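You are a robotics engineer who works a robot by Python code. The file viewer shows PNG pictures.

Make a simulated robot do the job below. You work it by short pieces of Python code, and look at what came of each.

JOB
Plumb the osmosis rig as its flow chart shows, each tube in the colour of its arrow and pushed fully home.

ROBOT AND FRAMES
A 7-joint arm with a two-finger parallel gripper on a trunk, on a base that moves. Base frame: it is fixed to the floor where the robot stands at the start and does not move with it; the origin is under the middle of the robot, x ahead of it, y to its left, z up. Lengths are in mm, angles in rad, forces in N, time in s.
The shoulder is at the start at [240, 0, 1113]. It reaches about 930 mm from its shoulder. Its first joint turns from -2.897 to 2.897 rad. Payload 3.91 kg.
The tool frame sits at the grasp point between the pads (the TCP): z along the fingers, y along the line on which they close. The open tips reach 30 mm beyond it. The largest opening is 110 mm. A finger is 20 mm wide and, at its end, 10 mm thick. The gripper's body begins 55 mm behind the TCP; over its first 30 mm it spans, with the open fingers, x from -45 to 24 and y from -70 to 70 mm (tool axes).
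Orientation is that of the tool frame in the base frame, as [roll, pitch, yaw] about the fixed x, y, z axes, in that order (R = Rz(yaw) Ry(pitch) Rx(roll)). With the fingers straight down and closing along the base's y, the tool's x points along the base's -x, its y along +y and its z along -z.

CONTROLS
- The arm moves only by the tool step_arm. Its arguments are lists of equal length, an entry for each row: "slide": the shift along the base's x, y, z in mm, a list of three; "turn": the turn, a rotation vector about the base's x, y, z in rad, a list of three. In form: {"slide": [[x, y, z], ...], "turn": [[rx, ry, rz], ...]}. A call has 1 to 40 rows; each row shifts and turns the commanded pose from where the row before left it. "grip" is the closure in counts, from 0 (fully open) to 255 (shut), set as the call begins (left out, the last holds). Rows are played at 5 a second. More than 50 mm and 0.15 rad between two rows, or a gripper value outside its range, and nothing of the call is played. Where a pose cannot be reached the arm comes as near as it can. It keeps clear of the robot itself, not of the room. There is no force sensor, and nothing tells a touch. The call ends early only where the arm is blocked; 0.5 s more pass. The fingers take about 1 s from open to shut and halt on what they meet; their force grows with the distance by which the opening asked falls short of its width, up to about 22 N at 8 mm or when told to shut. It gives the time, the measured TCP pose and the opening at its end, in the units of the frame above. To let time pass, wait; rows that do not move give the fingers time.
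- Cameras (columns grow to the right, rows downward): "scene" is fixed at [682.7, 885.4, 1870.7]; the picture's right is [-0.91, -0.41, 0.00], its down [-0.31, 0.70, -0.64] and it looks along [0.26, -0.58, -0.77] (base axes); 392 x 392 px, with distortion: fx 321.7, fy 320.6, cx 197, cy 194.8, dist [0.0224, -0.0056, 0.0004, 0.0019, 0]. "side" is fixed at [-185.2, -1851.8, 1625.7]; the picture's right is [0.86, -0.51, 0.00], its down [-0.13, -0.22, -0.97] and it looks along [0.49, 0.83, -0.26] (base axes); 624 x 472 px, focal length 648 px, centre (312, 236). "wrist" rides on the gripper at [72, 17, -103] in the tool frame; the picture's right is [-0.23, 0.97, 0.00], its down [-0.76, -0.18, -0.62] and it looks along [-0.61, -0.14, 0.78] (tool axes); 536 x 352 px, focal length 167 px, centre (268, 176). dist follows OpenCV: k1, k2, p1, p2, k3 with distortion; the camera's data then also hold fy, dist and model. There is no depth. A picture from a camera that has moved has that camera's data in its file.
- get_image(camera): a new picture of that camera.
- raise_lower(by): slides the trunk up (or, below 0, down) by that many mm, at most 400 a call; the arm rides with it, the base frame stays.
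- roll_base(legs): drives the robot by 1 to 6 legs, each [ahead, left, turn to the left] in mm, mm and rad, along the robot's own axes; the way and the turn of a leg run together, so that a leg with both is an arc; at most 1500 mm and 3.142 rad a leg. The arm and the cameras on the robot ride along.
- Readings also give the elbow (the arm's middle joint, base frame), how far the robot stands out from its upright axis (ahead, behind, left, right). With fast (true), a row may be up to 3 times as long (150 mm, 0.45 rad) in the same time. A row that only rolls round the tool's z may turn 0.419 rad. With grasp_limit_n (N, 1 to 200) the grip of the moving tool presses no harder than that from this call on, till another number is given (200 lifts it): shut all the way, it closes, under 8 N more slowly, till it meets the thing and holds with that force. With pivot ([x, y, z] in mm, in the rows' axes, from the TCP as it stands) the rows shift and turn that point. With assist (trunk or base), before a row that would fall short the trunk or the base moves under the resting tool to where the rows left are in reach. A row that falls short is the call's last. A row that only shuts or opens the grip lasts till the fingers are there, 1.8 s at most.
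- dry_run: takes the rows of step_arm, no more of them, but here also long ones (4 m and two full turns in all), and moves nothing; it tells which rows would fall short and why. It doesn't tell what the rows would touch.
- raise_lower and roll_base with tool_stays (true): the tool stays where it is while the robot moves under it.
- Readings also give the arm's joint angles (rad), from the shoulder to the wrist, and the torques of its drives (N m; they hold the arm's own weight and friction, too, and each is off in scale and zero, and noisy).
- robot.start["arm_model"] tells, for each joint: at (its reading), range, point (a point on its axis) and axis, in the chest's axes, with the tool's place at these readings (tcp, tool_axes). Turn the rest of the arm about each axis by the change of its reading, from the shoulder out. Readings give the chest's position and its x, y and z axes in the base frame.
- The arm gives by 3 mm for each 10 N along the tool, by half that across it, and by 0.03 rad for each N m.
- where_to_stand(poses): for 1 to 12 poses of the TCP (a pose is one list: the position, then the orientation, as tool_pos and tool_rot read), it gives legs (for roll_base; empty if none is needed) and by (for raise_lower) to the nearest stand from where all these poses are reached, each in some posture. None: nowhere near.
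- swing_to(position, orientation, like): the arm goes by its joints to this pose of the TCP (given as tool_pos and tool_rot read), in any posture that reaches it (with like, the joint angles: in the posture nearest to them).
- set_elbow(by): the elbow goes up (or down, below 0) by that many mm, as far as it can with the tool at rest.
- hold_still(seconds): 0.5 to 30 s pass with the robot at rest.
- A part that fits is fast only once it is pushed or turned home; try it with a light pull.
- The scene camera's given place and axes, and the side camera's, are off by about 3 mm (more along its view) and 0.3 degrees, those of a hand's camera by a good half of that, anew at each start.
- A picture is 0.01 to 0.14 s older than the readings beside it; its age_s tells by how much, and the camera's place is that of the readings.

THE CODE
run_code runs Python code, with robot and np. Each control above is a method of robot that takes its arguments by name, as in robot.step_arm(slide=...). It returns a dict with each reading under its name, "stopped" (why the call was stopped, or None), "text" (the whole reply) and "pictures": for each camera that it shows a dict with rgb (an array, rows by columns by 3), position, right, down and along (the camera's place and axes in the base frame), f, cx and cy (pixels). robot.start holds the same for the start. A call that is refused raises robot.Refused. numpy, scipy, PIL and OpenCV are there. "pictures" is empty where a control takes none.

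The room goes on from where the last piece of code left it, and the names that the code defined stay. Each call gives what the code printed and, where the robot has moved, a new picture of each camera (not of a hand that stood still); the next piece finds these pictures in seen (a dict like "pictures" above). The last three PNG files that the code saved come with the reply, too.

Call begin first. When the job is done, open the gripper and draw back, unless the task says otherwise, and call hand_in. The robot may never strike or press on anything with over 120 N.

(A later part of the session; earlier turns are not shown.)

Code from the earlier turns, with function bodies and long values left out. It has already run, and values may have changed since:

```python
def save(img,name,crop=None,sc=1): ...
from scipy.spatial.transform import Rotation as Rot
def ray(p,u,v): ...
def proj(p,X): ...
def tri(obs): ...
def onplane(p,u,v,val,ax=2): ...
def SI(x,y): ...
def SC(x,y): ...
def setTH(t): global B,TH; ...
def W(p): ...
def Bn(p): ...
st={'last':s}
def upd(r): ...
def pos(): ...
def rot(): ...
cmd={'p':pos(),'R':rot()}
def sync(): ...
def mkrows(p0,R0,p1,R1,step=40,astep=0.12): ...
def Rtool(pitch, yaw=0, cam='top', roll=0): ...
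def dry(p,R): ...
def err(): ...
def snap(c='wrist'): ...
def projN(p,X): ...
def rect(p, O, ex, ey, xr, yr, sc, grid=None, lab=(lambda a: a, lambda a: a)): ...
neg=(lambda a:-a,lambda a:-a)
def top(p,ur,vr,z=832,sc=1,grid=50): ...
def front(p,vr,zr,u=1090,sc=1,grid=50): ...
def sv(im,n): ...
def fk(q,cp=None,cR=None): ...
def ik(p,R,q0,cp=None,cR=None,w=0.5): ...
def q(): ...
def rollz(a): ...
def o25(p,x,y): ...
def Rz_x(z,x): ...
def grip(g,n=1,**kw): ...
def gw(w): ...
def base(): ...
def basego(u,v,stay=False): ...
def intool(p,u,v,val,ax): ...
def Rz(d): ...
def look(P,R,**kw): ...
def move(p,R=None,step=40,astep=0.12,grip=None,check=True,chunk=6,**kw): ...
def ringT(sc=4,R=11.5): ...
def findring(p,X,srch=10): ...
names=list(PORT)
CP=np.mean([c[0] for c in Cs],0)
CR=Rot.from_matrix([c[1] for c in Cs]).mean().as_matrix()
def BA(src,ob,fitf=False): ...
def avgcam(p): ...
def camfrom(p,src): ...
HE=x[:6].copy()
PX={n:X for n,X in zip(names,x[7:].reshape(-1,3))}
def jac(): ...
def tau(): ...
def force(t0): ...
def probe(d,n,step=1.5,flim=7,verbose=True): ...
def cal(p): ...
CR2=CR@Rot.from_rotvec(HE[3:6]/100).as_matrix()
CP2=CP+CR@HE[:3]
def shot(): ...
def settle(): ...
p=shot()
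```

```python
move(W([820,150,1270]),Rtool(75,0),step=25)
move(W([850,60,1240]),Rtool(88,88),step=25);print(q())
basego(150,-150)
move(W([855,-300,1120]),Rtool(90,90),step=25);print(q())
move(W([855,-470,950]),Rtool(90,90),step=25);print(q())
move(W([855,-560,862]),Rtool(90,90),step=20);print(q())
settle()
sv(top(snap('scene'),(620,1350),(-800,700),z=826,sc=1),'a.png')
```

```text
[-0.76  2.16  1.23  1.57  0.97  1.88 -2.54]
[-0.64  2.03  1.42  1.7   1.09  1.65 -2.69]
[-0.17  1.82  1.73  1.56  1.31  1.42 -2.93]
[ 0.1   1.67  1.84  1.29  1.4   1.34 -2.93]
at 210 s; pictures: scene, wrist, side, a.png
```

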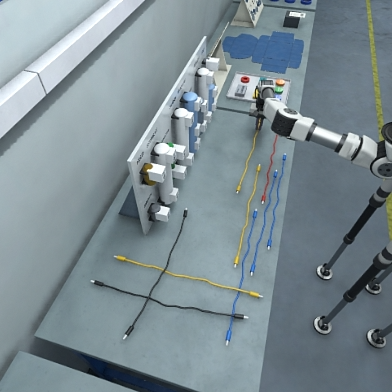

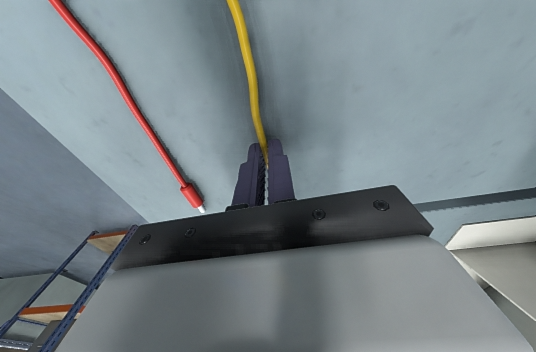

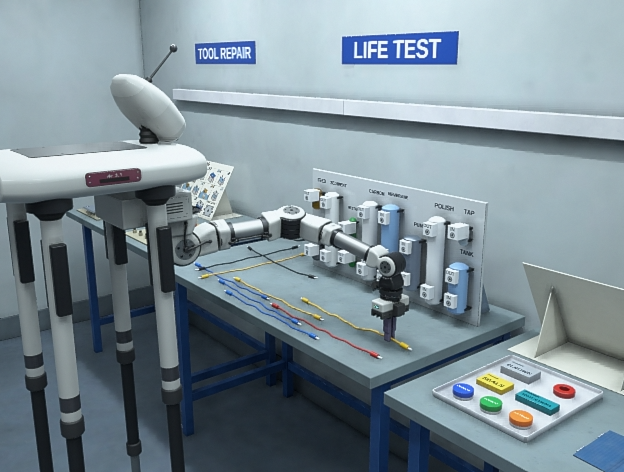

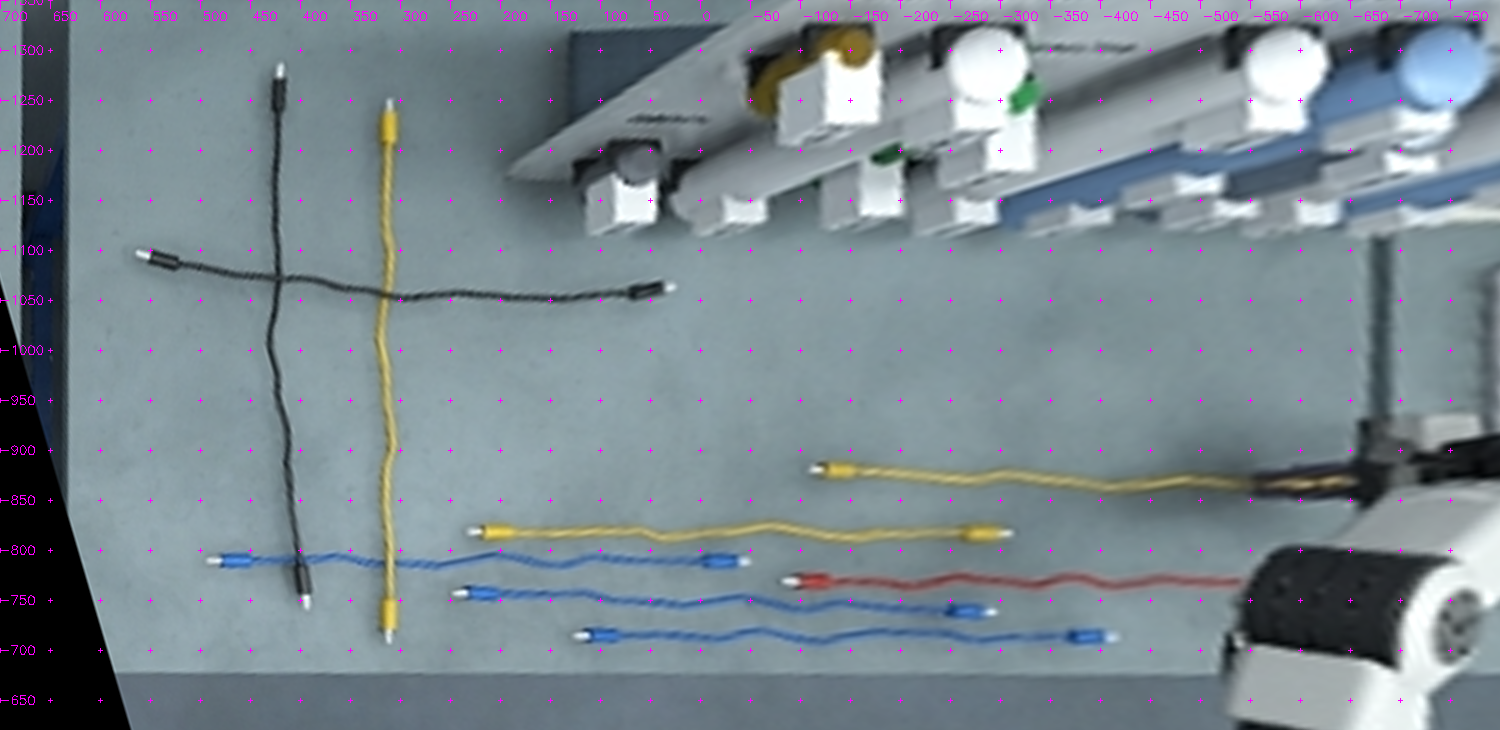

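```python
move(W([850,-555,854]),step=10)
grip(gw(30),4)
move(W([850,-555,950]))
move(W([850,-300,1000]),Rtool(60,45))
basego(220,200)
move(W([950,400,960]),Rtool(50,70))
move(W([1080,510,900]),Rtool(40,78));settle();p=shot();print(q(),err())
sv(top(p,(1040,1140),(490,600),z=827,sc=8,grid=10),'a.png')
```

```text
[-0.84  1.73  2.03  1.3   2.15  1.44 -1.97] (array([ 1.02, -1.88, -1.6 ]), array([-0.03, -0.24, -0.08]))
at 224 s; pictures: scene, wrist, side, a.png
```

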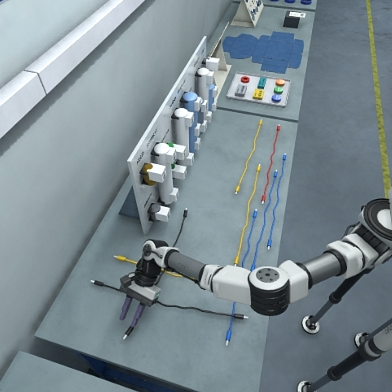

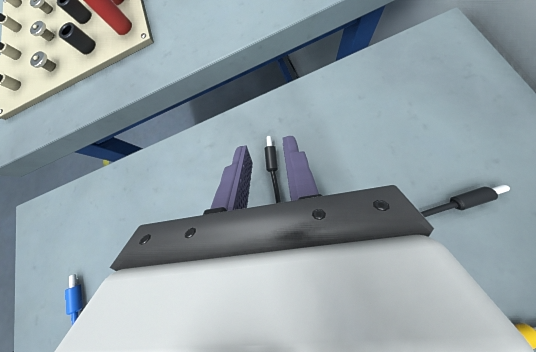

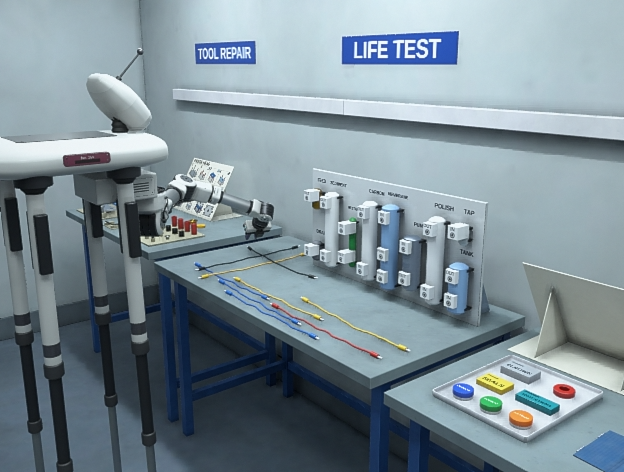

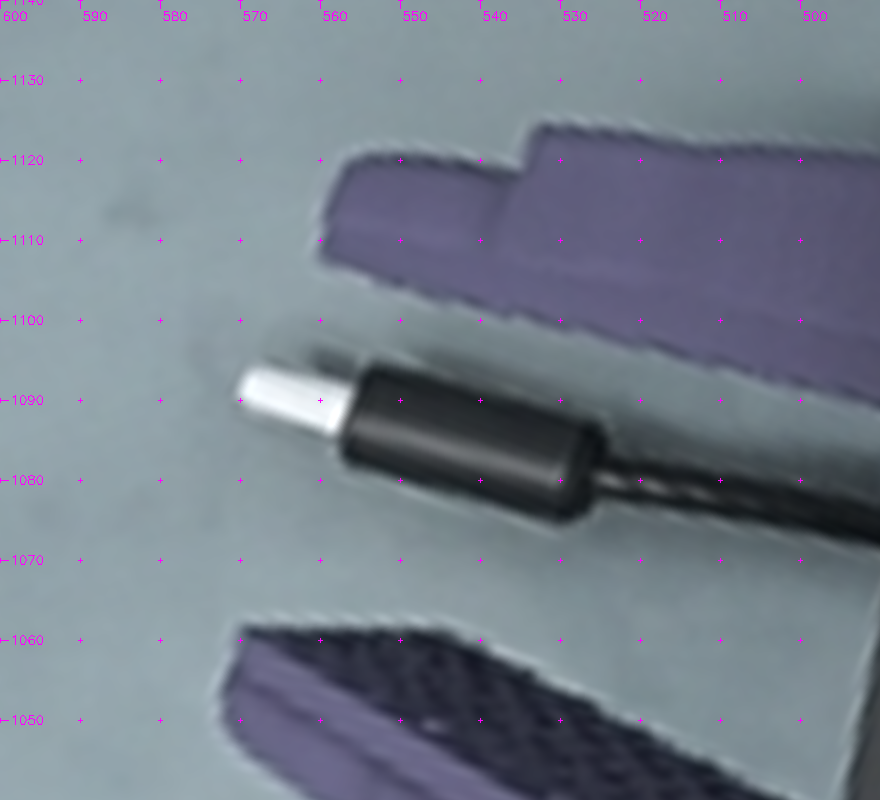

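```python
PH=40.
def pframe(ph=None):
    a=np.radians(PH if ph is None else ph)
    fw=np.array([np.sin(a),0,np.cos(a)]);up=np.array([np.cos(a),0,-np.sin(a)])
    return fw,np.cross(up,fw),up     # forward,left,up in tool axes
def servo(P,R=None,tol=0.8,n=3,step=15):
    P=np.array(P,float)
    move(W(P)+st.get('off',0),R,step=step)
    for k in range(n):
        p=shot();e=W(P)-p['tp']
        if np.linalg.norm(e)<tol*1.3 : break
        move(cmd['p']+e*0.8,check=False)
    else: p=shot()
    return p
def inhand(p,h=-21.3,sc=10,grid=5,ar=(-10,65),yr=(-20,20)):
    fw,lf,up=[p['tR']@a for a in pframe()]
    return rect(p,p['tp']+up*h,-lf,-fw,(-yr[1],-yr[0]),(-ar[1],-ar[0]),sc,grid,neg)
def dirv(yaw): return np.array([np.cos(np.radians(yaw)),np.sin(np.radians(yaw)),0])
def pick(c,yaw,op=30,back=20,z=848.3):
    P=np.array([c[0],c[1],z])-dirv(yaw)*back;R=Rtool(PH,yaw)
    move(W(P+[0,0,25]),R,grip=gw(op),grasp_limit_n=200)
    p0=servo(P,R,step=10);print('at',Bn(p0['tp'])-P)
    w=grip(255,7);p1=shot();print('width',w,Bn(p1['tp'])-P)
    move(cmd['p']+[0,0,40],step=12);p2=shot()
    st['h']=827-p1['tp'][2];print('h',st['h'])
    sv(np.hstack([inhand(p_,st['h']) for p_ in (p0,p1,p2)]),'a.png')
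    return p0,p1,p2
pk=pick((1084.3,540.5),75.5)
```

```text
at [ 0.29  0.36 -0.65]
width 12.7 [ 0.24  0.33 -0.5 ]
h -20.804809850223364
at 229 s; pictures: scene, wrist, side, a.png
```

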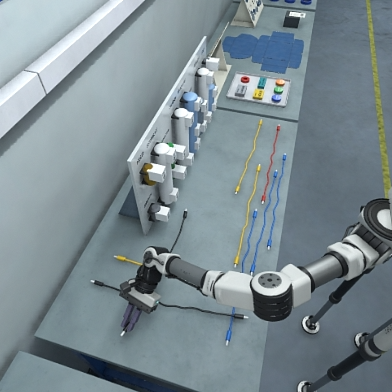

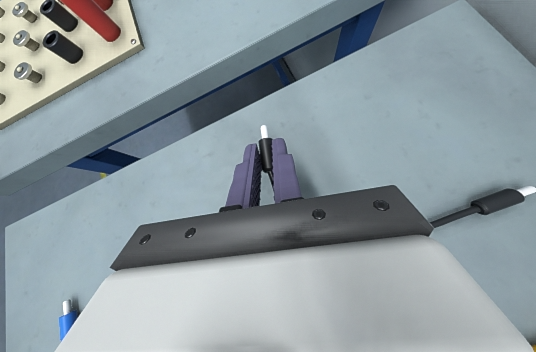

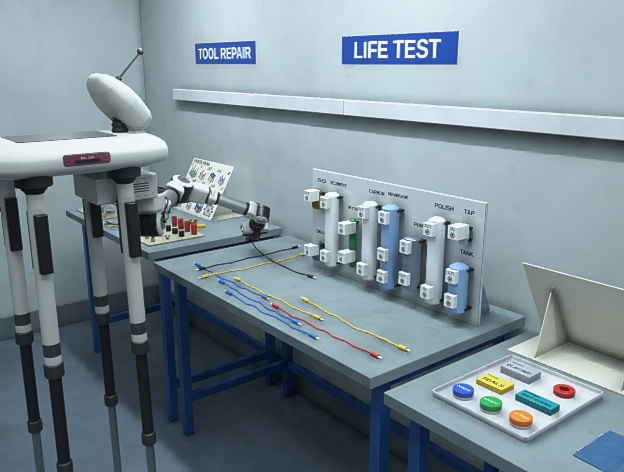

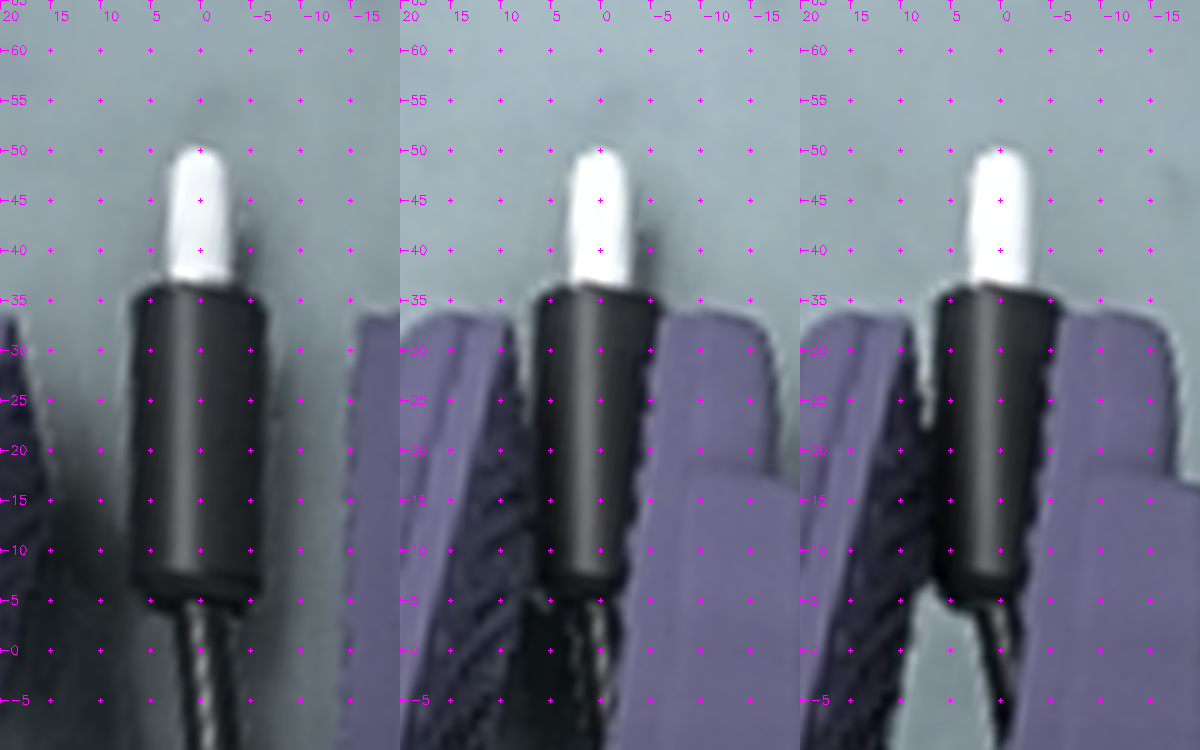

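```python
st['h']=-21.3
move(W([1000,450,1100]),Rtool(PH,45),step=25)
move(W([960,300,1310]),Rtool(PH,0),step=25);print(q())
p=shot();sv(inhand(p,st['h']),'a.png')
save(snap('side'),'b.png',(130,100,500,380),3)
```

```text
[-1.32  1.94  0.92  1.87  1.57  1.38 -0.74]
at 236 s; pictures: scene, wrist, side, a.png, b.png
```

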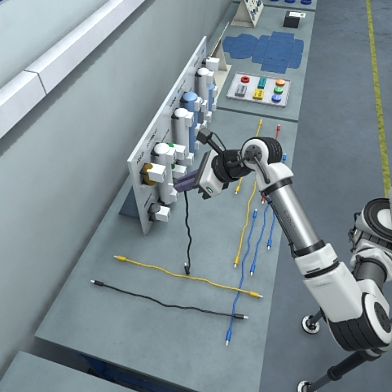

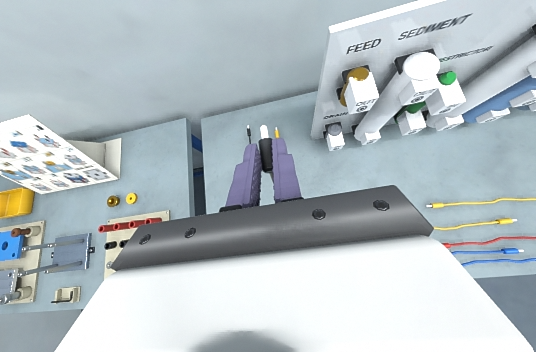

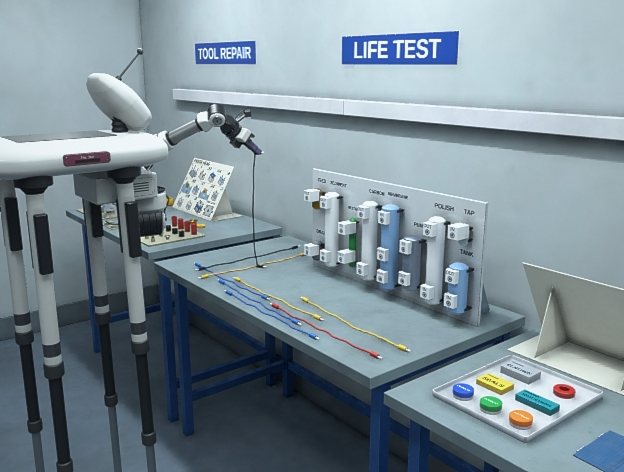

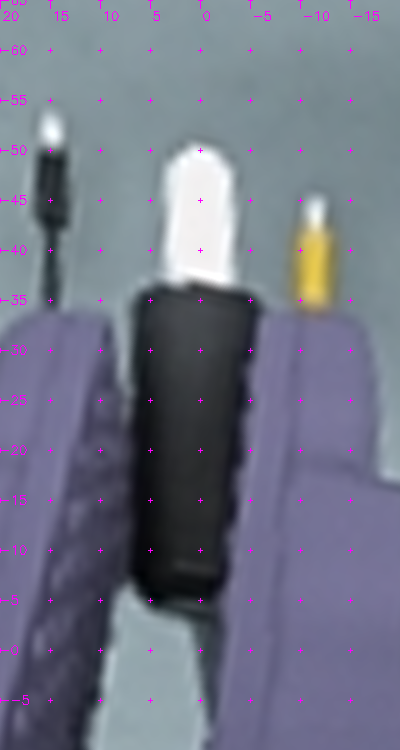

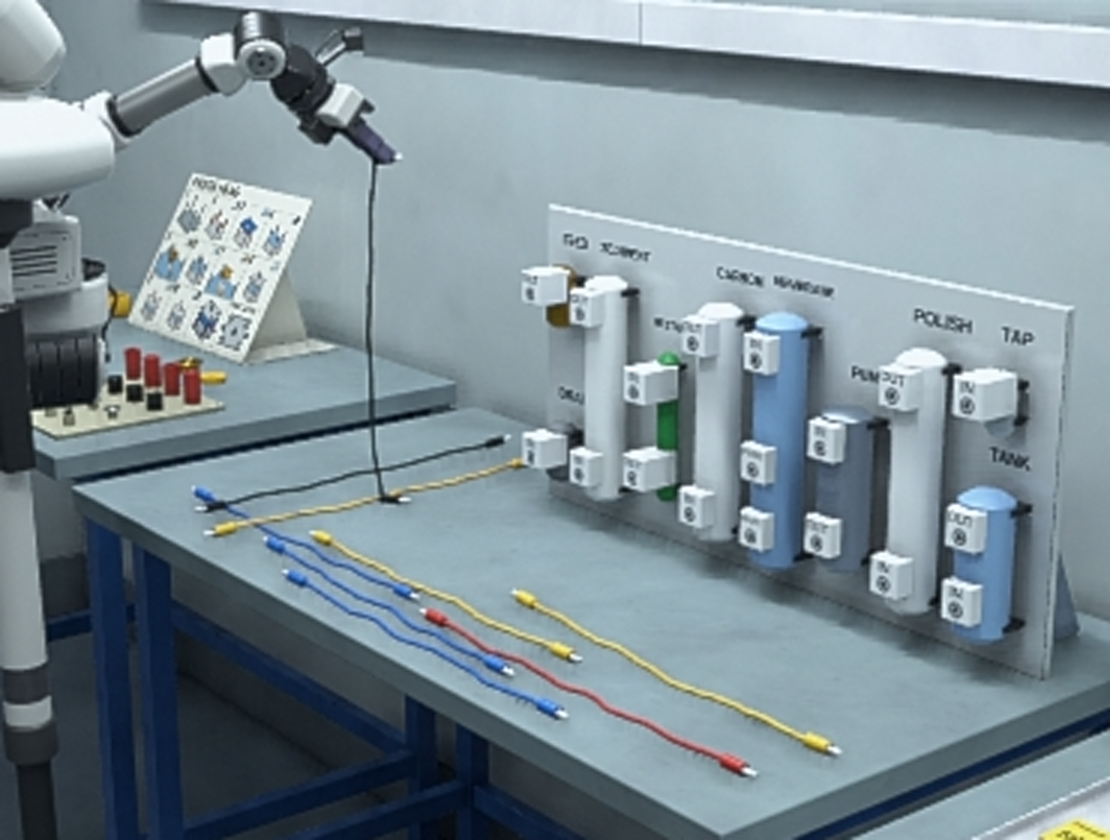

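```python
move(W([950,250,1365]),step=25)
basego(170,-80)
move(W([950,-280,1365]),Rtool(PH,0),step=25);upd(robot.hold_still(seconds=2))
move(W([950,-230,1300]),step=20)
move(W([950,-60,1200]),step=25)
move(W([960,60,1060]),step=25)
move(W([1000,134.5,935]),step=25);print(q())
settle();p=shot()
sv(top(snap('scene'),(620,1350),(-800,700),z=826,sc=1),'a.png')
```

```text
elbow raised [469.0, 333.5, 1112.0] [-1.39  1.58  1.65  1.89  2.15  0.78 -0.77]
[-1.38  1.55  1.67  1.85  2.16  0.74 -0.74]
at 258 s; pictures: scene, wrist, side, a.png
```

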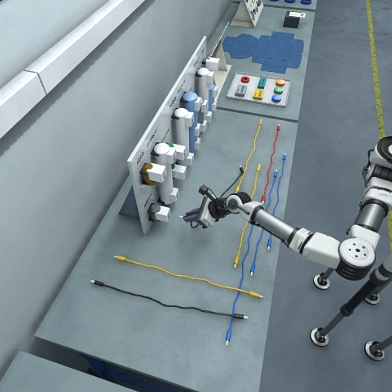

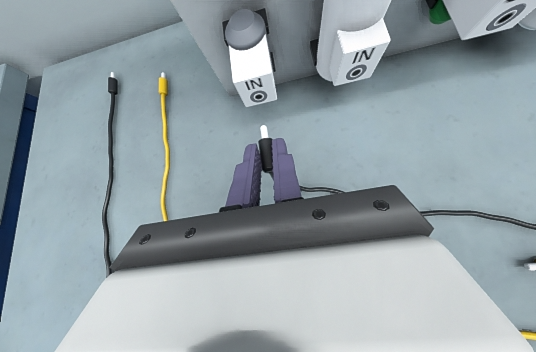

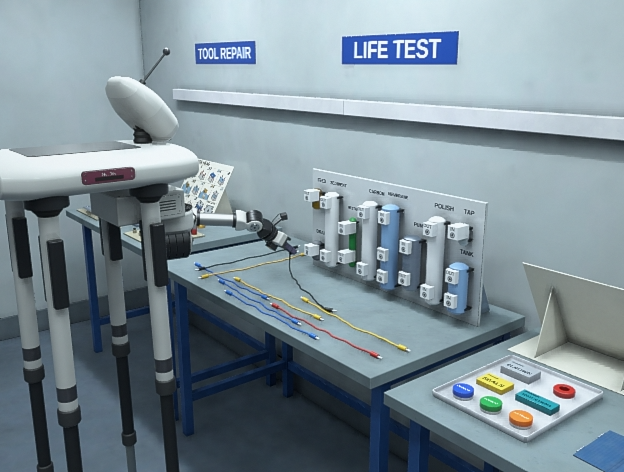

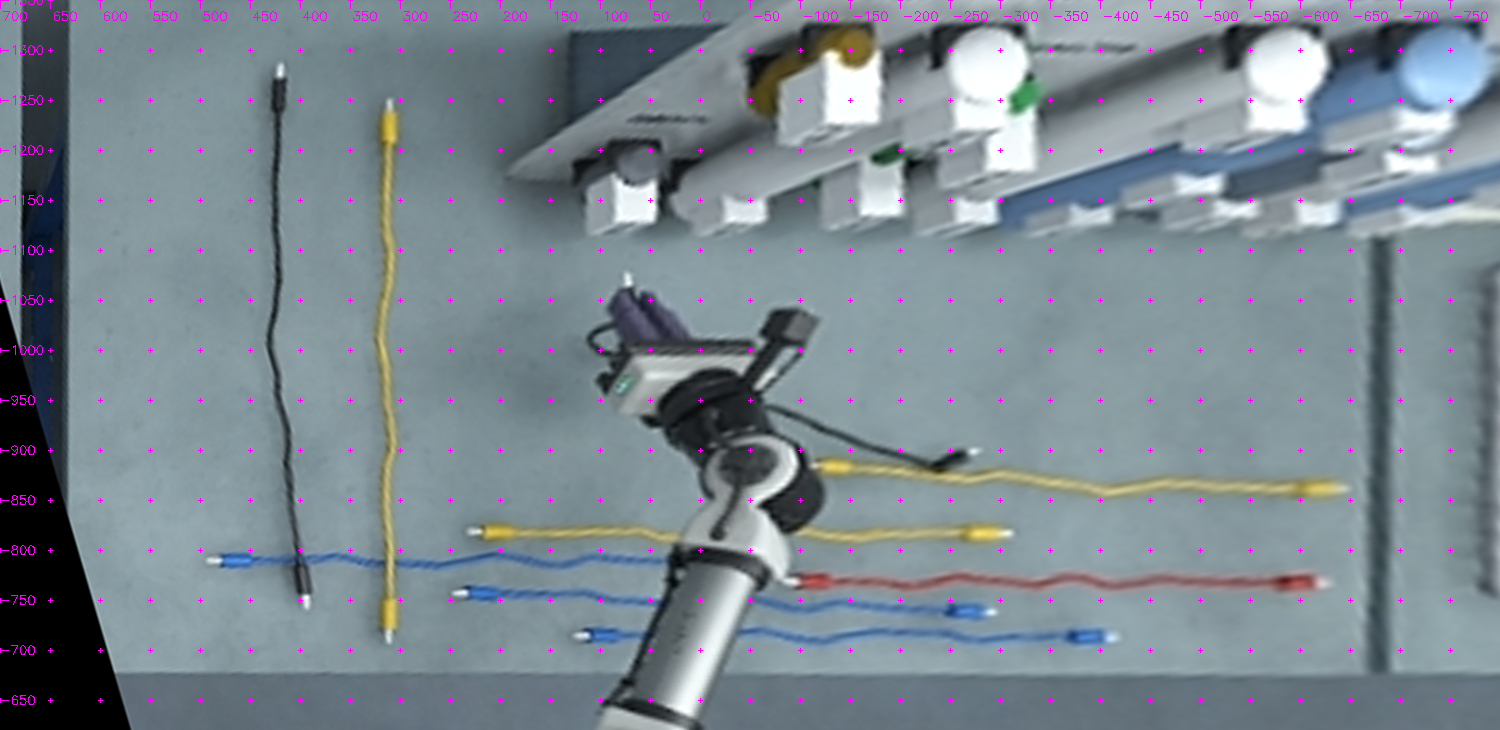

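```python
PU=lambda v:1091.2+(v-135)*0.0052
PV={'FEED':134.9,'DRAIN':134.9,'SED':34.8,'RES':-70.3,'CAR':-175.2,'MEM':-280.2,'PURE':-280.2,'WASTE':-280.2,'PUMP':-385.3,'POL':-485.4,'TAP':-585.6,'TANK':-585.6}
PP={}
for n in names:
    v=PV[n.split('_')[0]];PP[n]=np.array([PU(v),v,round(PX[n][2]/10)*10-0.2])
RI=Rtool(PH,-0.3)
def locate(p,port,srch=5):
    # camera shift that best explains the rings seen, with the reading as a prior
    A=np.eye(3)/0.6**2;b=np.zeros(3);used=[]
    for n in names:
        X=W(PP[n]);d=np.linalg.norm(X-p['position'])
        if d>300: continue
        uv=proj(p,X)
        if not(8<uv[0]<528 and 8<uv[1]<344): continue
        Y,sco=findring(p,PP[n],srch)
        if Y is None or sco<0.8: continue
        dd=W(Y)-p['position'];dd/=np.linalg.norm(dd);M=np.eye(3)-np.outer(dd,dd)
        w=1/(0.15 if n==port else 0.5*d/150)**2
        A+=w*M;b+=w*M@(X-W(Y));used.append((n,round(float(sco),2)))
    return np.linalg.solve(A,b),used
def tipw(p,a=49,y=0.1):
    fw,lf,up=[p['tR']@x for x in pframe()]
    return p['tp']+fw*st.get('a',a)+lf*st.get('y',y)+up*st['h']
def align(port,gap=6,n=5,tol=0.45):
    T=PP[port]-[gap,0,0]
    P=T-[st.get('a',49),st.get('y',0.1),st['h']]
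    move(W(P-[15,0,0]),RI,step=20);move(W(P),RI,step=8)
    for k in range(n):
        p=shot();dc,used=locate(p,port);e=T-Bn(tipw(p)+dc)
        print('err',e,'dc',Bn(dc),used,'rot',err()[1])
        if abs(e[1])<tol and abs(e[2])<tol and abs(e[0])<2.5: break
        if k<n-1: move(cmd['p']+W(e*[0.5,0.85,0.85]),check=False)
    return p
move(W([1015,300,945]),step=25)
move(W([1000,134.5,935]),step=25)
p=align('DRAIN')
sv(inhand(p,st['h'],ar=(-10,80)),'a.png')
```

```text
err [0.43 0.83 0.64] dc [0.28 0.76 0.17] [('SED_IN', 0.96), ('DRAIN', 0.96)] rot [-0.02  0.04 -0.13]
err [-0.12  0.14  1.15] dc [-0.06  0.63  0.09] [('SED_IN', 0.96), ('DRAIN', 0.96)] rot [-0.02  0.04 -0.13]
err [ 0.15  0.15 -0.61] dc [-0.31  0.47 -0.22] [('SED_IN', 0.96), ('DRAIN', 0.95)] rot [-0.02  0.04 -0.13]
err [ 0.12  0.09 -0.72] dc [-0.3   0.43 -0.2 ] [('SED_IN', 0.96), ('DRAIN', 0.95)] rot [-0.02  0.04 -0.13]
err [ 0.01 -0.06  0.49] dc [-0.18 -0.27 -0.13] [('SED_IN', 0.96), ('DRAIN', 0.96)] rot [-0.02  0.04 -0.13]
at 267 s; pictures: scene, wrist, side, a.png
```

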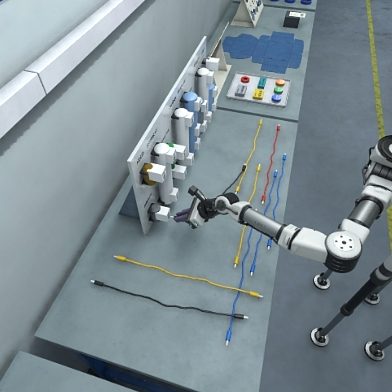

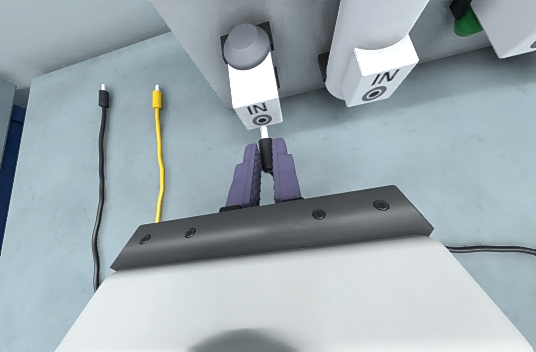

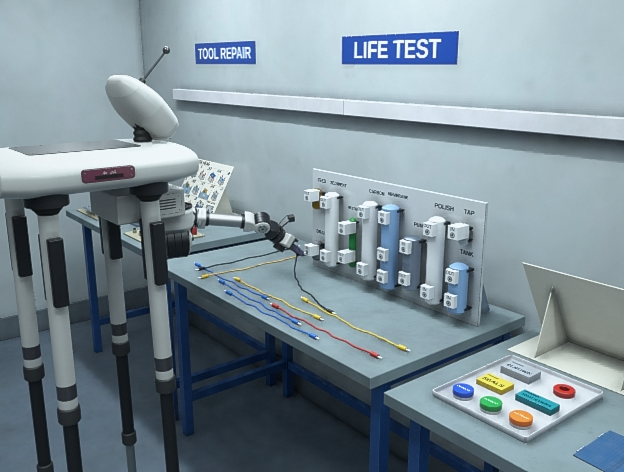

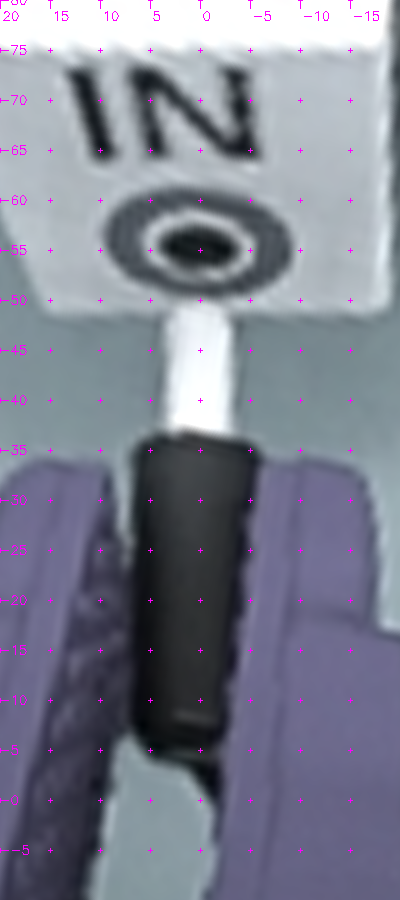

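```python
def push(port,n,step=1.5,flim=12,t0=None,dmax=99):
    if t0 is not None: st['t0']=t0
    for k in range(n):
        move(cmd['p']+W([step,0,0]),check=False);p=shot();F=force(st['t0'])
        d=Bn(tipw(p))-PP[port]
        fw,lf,up=[cmd['R']@x for x in pframe()]
        c=Bn(cmd['p']+fw*st.get('a',49)+up*st['h'])-PP[port]
        print('cmd %.1f'%c[0],'tip',d,'F',np.round(F,1))
        if abs(F[0])>flim or d[0]>dmax: break
    return p
p=push('DRAIN',16,t0=tau())
sv(inhand(p,st['h'],ar=(-10,80)),'a.png')
```

```text
cmd -4.2 tip [-3.7  -0.72  0.05] F [-1.3 -0.2 -0.2]
cmd -2.7 tip [-2.07 -1.4  -1.19] F [-0.7 -0.  -0.3]
cmd -1.2 tip [-0.95 -0.99  0.01] F [-2.2 -0.6  0.8]
cmd 0.3 tip [ 0.96 -1.32  0.18] F [-0.6 -0.  -0.3]
cmd 1.8 tip [ 0.78 -1.03  0.3 ] F [-0.2  0.1 -0. ]
cmd 3.3 tip [2.89 0.07 0.62] F [-1.4  0.   0.6]
cmd 4.8 tip [ 4.2  -0.5   0.64] F [0.3 0.8 0.2]
cmd 6.3 tip [ 5.27 -0.68  0.42] F [ 1.6 -0.  -0.6]
cmd 7.8 tip [ 5.81 -0.58  0.43] F [ 3.5  0.9 -0.4]
cmd 9.3 tip [ 7.47 -0.87  0.95] F [ 2.1  0.2 -0.3]
cmd 10.8 tip [ 8.56 -1.24  0.31] F [2.1 0.8 0.3]
cmd 12.3 tip [ 8.98 -0.08  0.43] F [ 4.5  0.4 -1.2]
cmd 13.8 tip [11.28  0.19  0.64] F [ 6.7  0.7 -1.3]
cmd 15.3 tip [11.54 -1.46 -0.03] F [11.5  2.1 -2.2]
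cmd 16.8 tip [11.23 -0.77  0.11] F [11.1  1.2 -1.5]
cmd 18.3 tip [14.59  0.18 -0.11] F [ 8.7  1.7 -1.7]
at 275 s; pictures: scene, wrist, side, a.png
```

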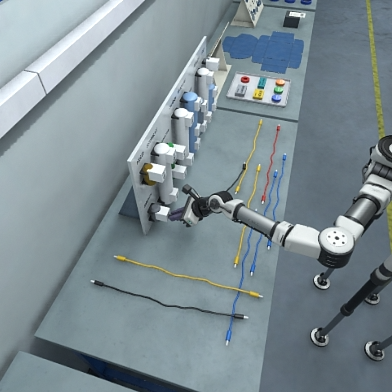

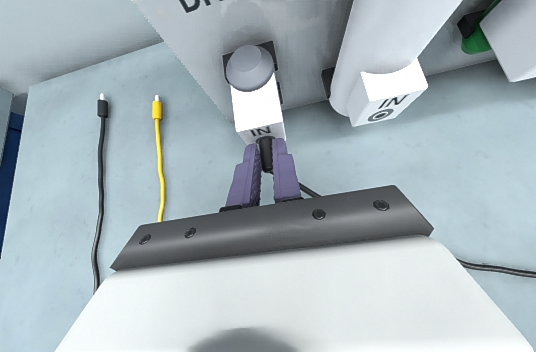

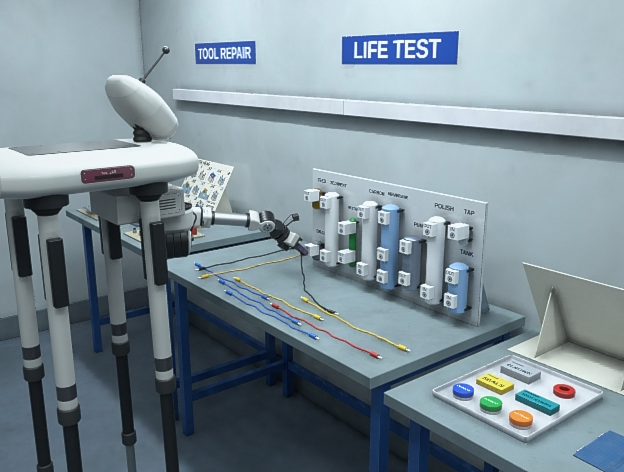

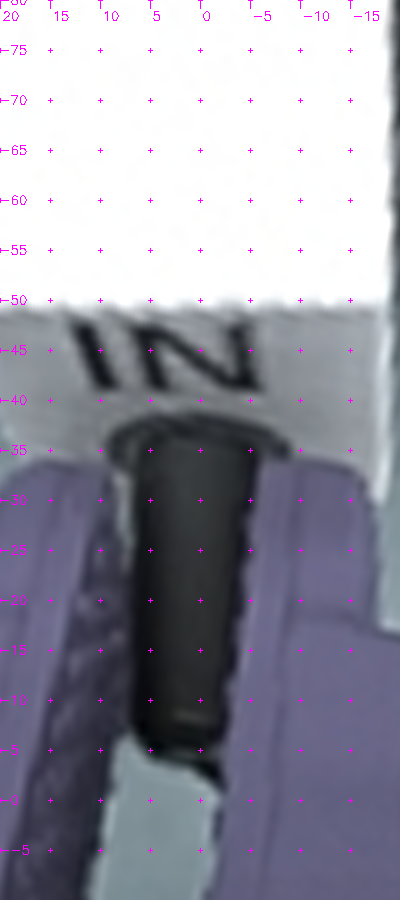

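```python
p=push('DRAIN',5,flim=19)
a=inhand(p,st['h'],ar=(-10,60))
p=push('DRAIN',12,step=-1.5,flim=99) if False else None
for k in range(12):
    p=push('DRAIN',1,step=-1.5)
    if force(st['t0'])[0]<-6: break
sv(np.hstack([a,inhand(p,st['h'],ar=(-10,60))]),'a.png')
```

```text
cmd 19.8 tip [14.78 -0.55  0.54] F [12.1  1.9 -2.3]
cmd 21.3 tip [14.62 -0.56  0.12] F [15.6  2.6 -2.2]
cmd 22.8 tip [15.05 -0.97 -0.28] F [17.3  1.4 -1.8]
cmd 24.3 tip [15.25 -0.46 -0.32] F [19.8  1.9 -1.8]
cmd 22.8 tip [15.31 -0.48 -0.43] F [17.3  1.4 -1.8]
cmd 21.3 tip [15.32 -0.45 -0.42] F [12.9  0.8 -0.1]
cmd 19.8 tip [15.36 -0.49 -0.3 ] F [10.7  1.   0.6]
cmd 18.3 tip [15.43 -0.37 -0.26] F [6.  0.5 0.8]
cmd 16.8 tip [15.13 -0.38  0.68] F [ 3.2 -0.   0.9]
cmd 15.3 tip [14.89 -0.72 -0.37] F [-1.5 -0.1  1.2]
cmd 13.8 tip [15.57 -0.21  0.89] F [-5.3 -0.5  1.7]
cmd 12.3 tip [15.77 -0.23  0.15] F [-6.1  0.   0.6]
at 279 s; pictures: scene, wrist, side, a.png
```

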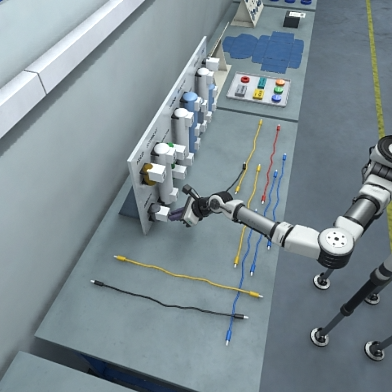

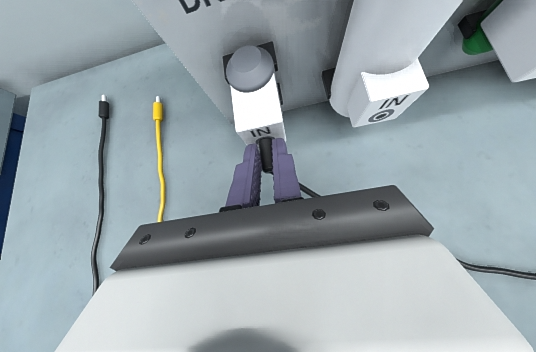

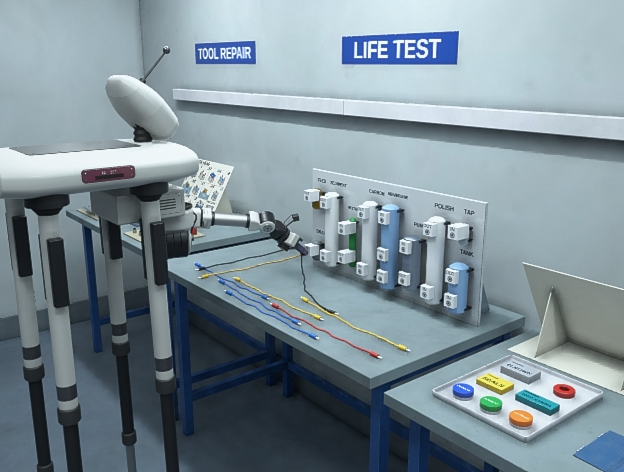

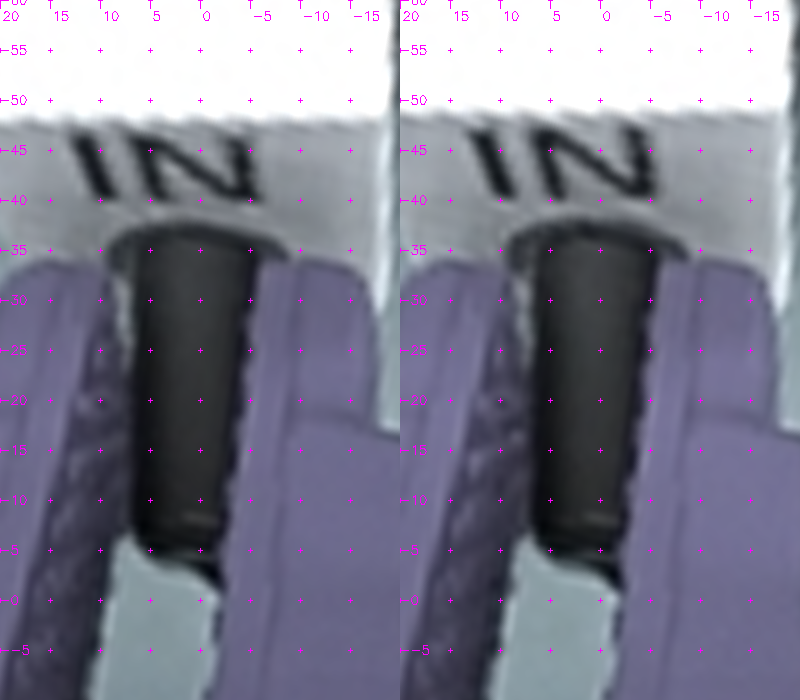

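```python
def release(op=28):
    grip(gw(op),4)
    move(cmd['p']+W([-22,0,22]),step=10,check=False)
    p=shot()
    move(cmd['p']+W([-50,0,50]),step=25)
    return p
p=push('DRAIN',3)
p=release()
save(p,'a.png',(190,40,350,220),5)
move(W([930,0,1000]),Rtool(PH,-40))
move(W([900,-160,910]),Rtool(PH,-70));settle();p=shot();print(q())
sv(top(p,(820,980),(-290,-100),z=826.5,sc=6,grid=10),'b.png')
```

```text
cmd 13.8 tip [15.74 -0.27  0.12] F [-4.   0.1  1. ]
cmd 15.3 tip [15.36 -0.08  0.38] F [-2.3  0.1  0.9]
cmd 16.8 tip [15.02 -0.33 -0.39] F [3.6 1.  0.2]
[-1.17  1.38  1.67  1.98  1.35  0.77  0.58]
at 288 s; pictures: scene, wrist, side, a.png, b.png
```

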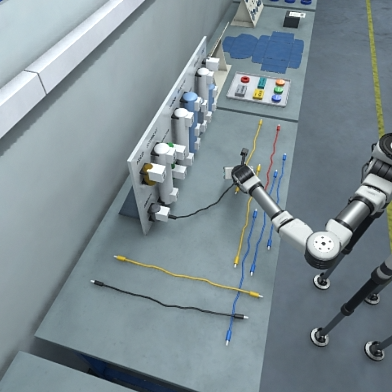

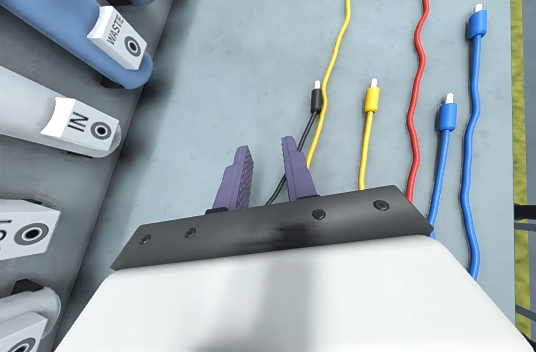

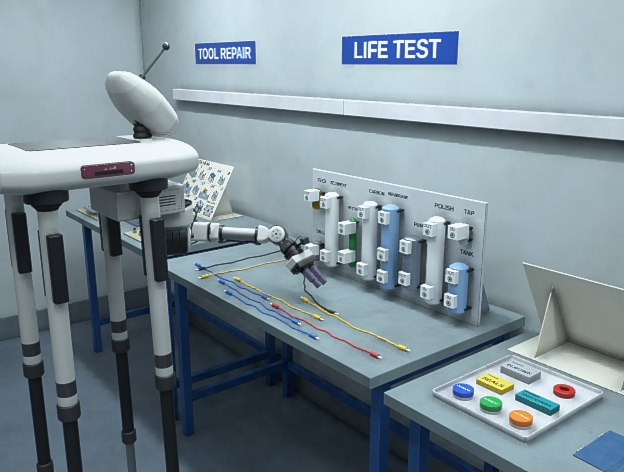

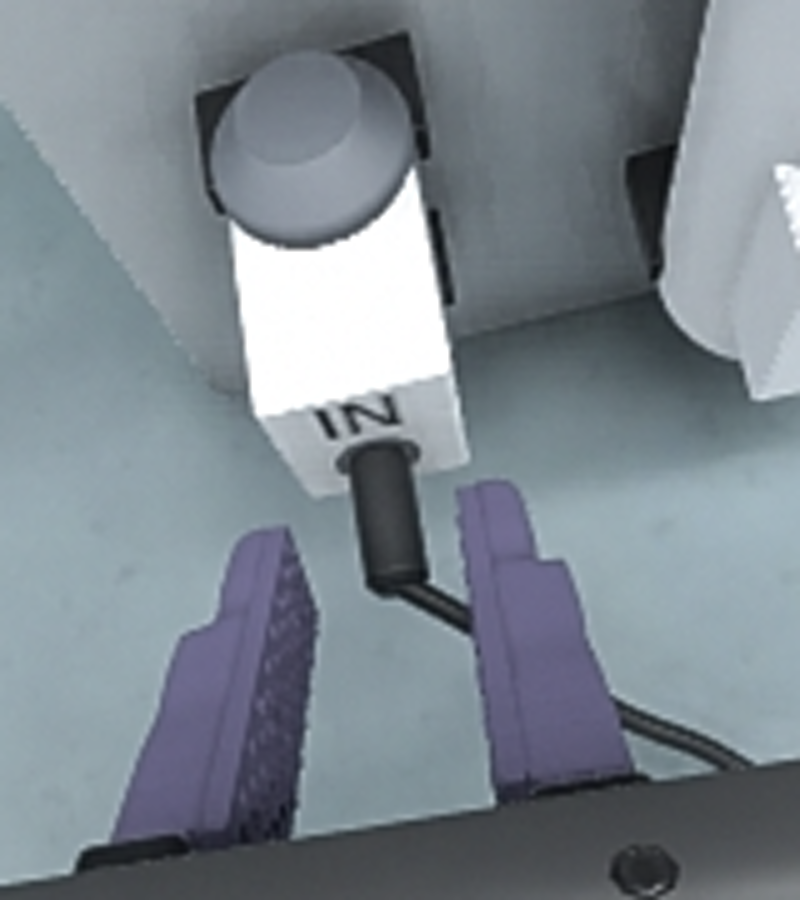

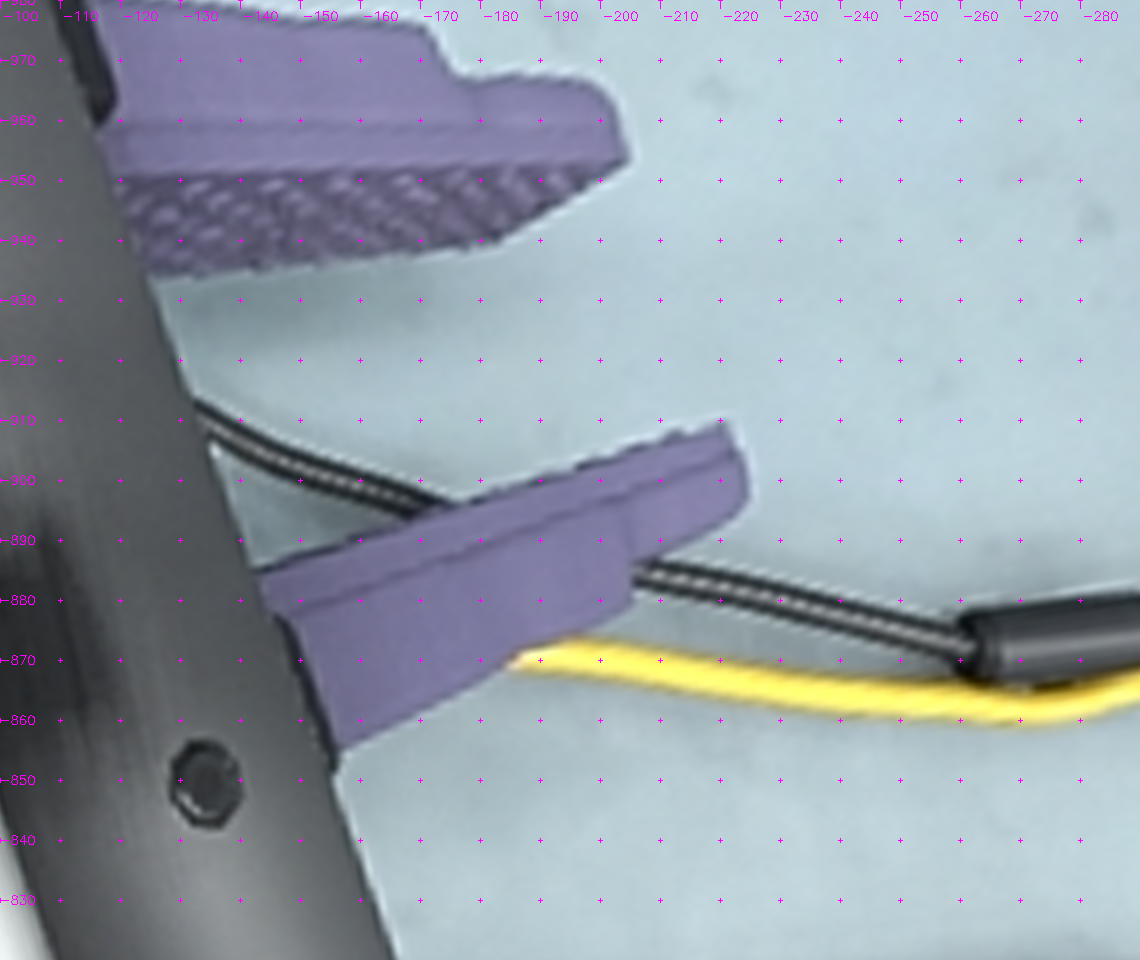

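```python
move(W([922,-108,930]),Rtool(80,-114));move(W([922,-108,890]),Rtool(88,-114));settle();p=shot();print(q())
sv(top(p,(850,990),(-200,-20),z=823,sc=5,grid=10),'a.png')
```

```text
[-0.81  1.7   1.76  1.73  1.43  1.34  1.1 ]
at 292 s; pictures: scene, wrist, side, a.png
```

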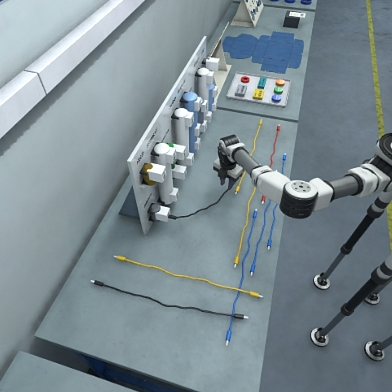

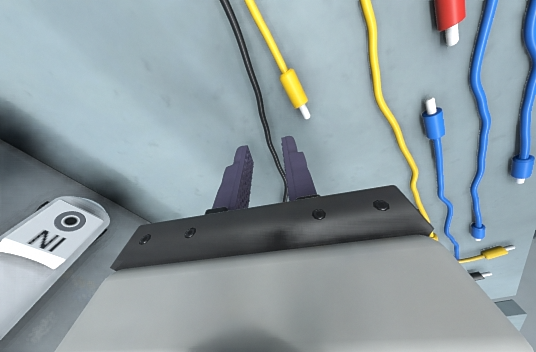

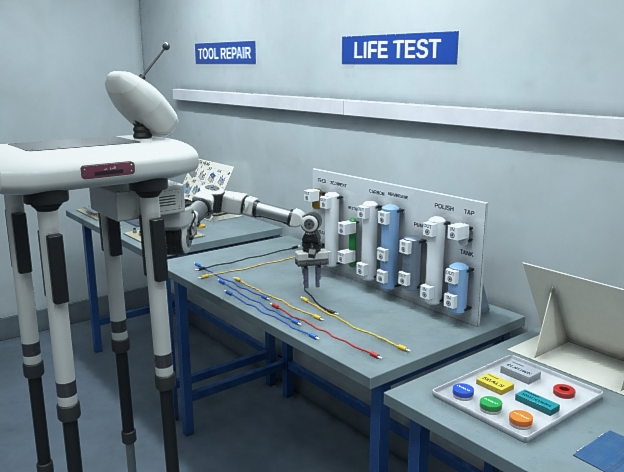

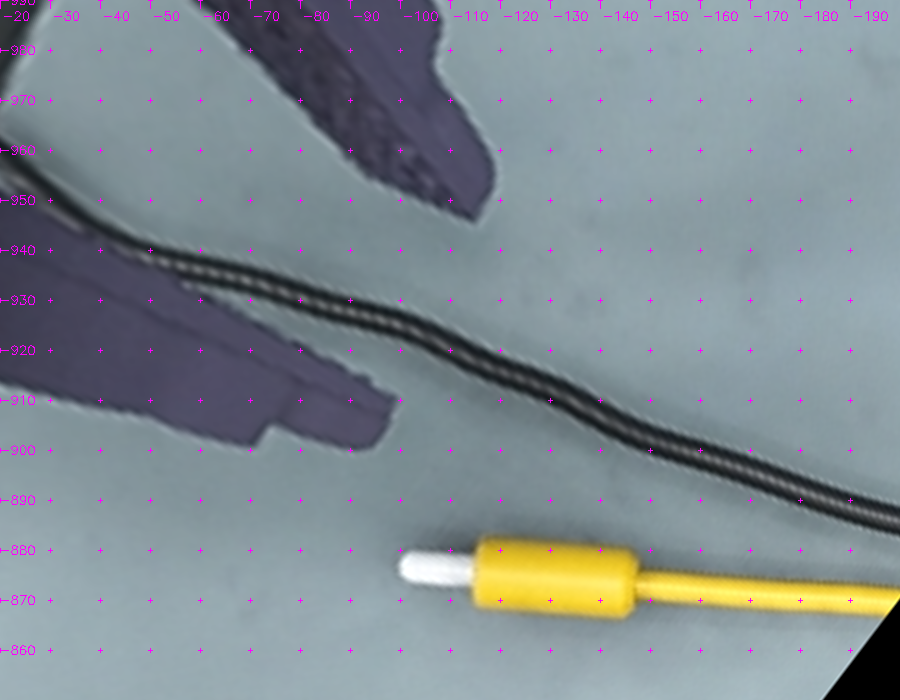

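```python
move(W([920,-110,852]),Rtool(90,-114),step=12);print(Bn(pos()))
print(grip(255,7,grasp_limit_n=8))
move(W([925,-110,870]),step=10)
move(W([972,-122,862]),Rtool(90,-98),step=10,astep=0.05)
move(W([972,-122,853]),step=10)
grip(gw(28),4,grasp_limit_n=200)
move(W([965,-122,930]))
move(W([950,-260,900]),Rtool(PH,-90));settle();p=shot();print(q())
sv(top(p,(890,1030),(-360,-200),z=826.5,sc=6,grid=10),'a.png')
```

```text
[ 920.3  -111.43  849.7 ]
5.4
[-0.78  1.3   1.54  1.61  1.18  1.    0.94]
at 305 s; pictures: scene, wrist, side, a.png
```

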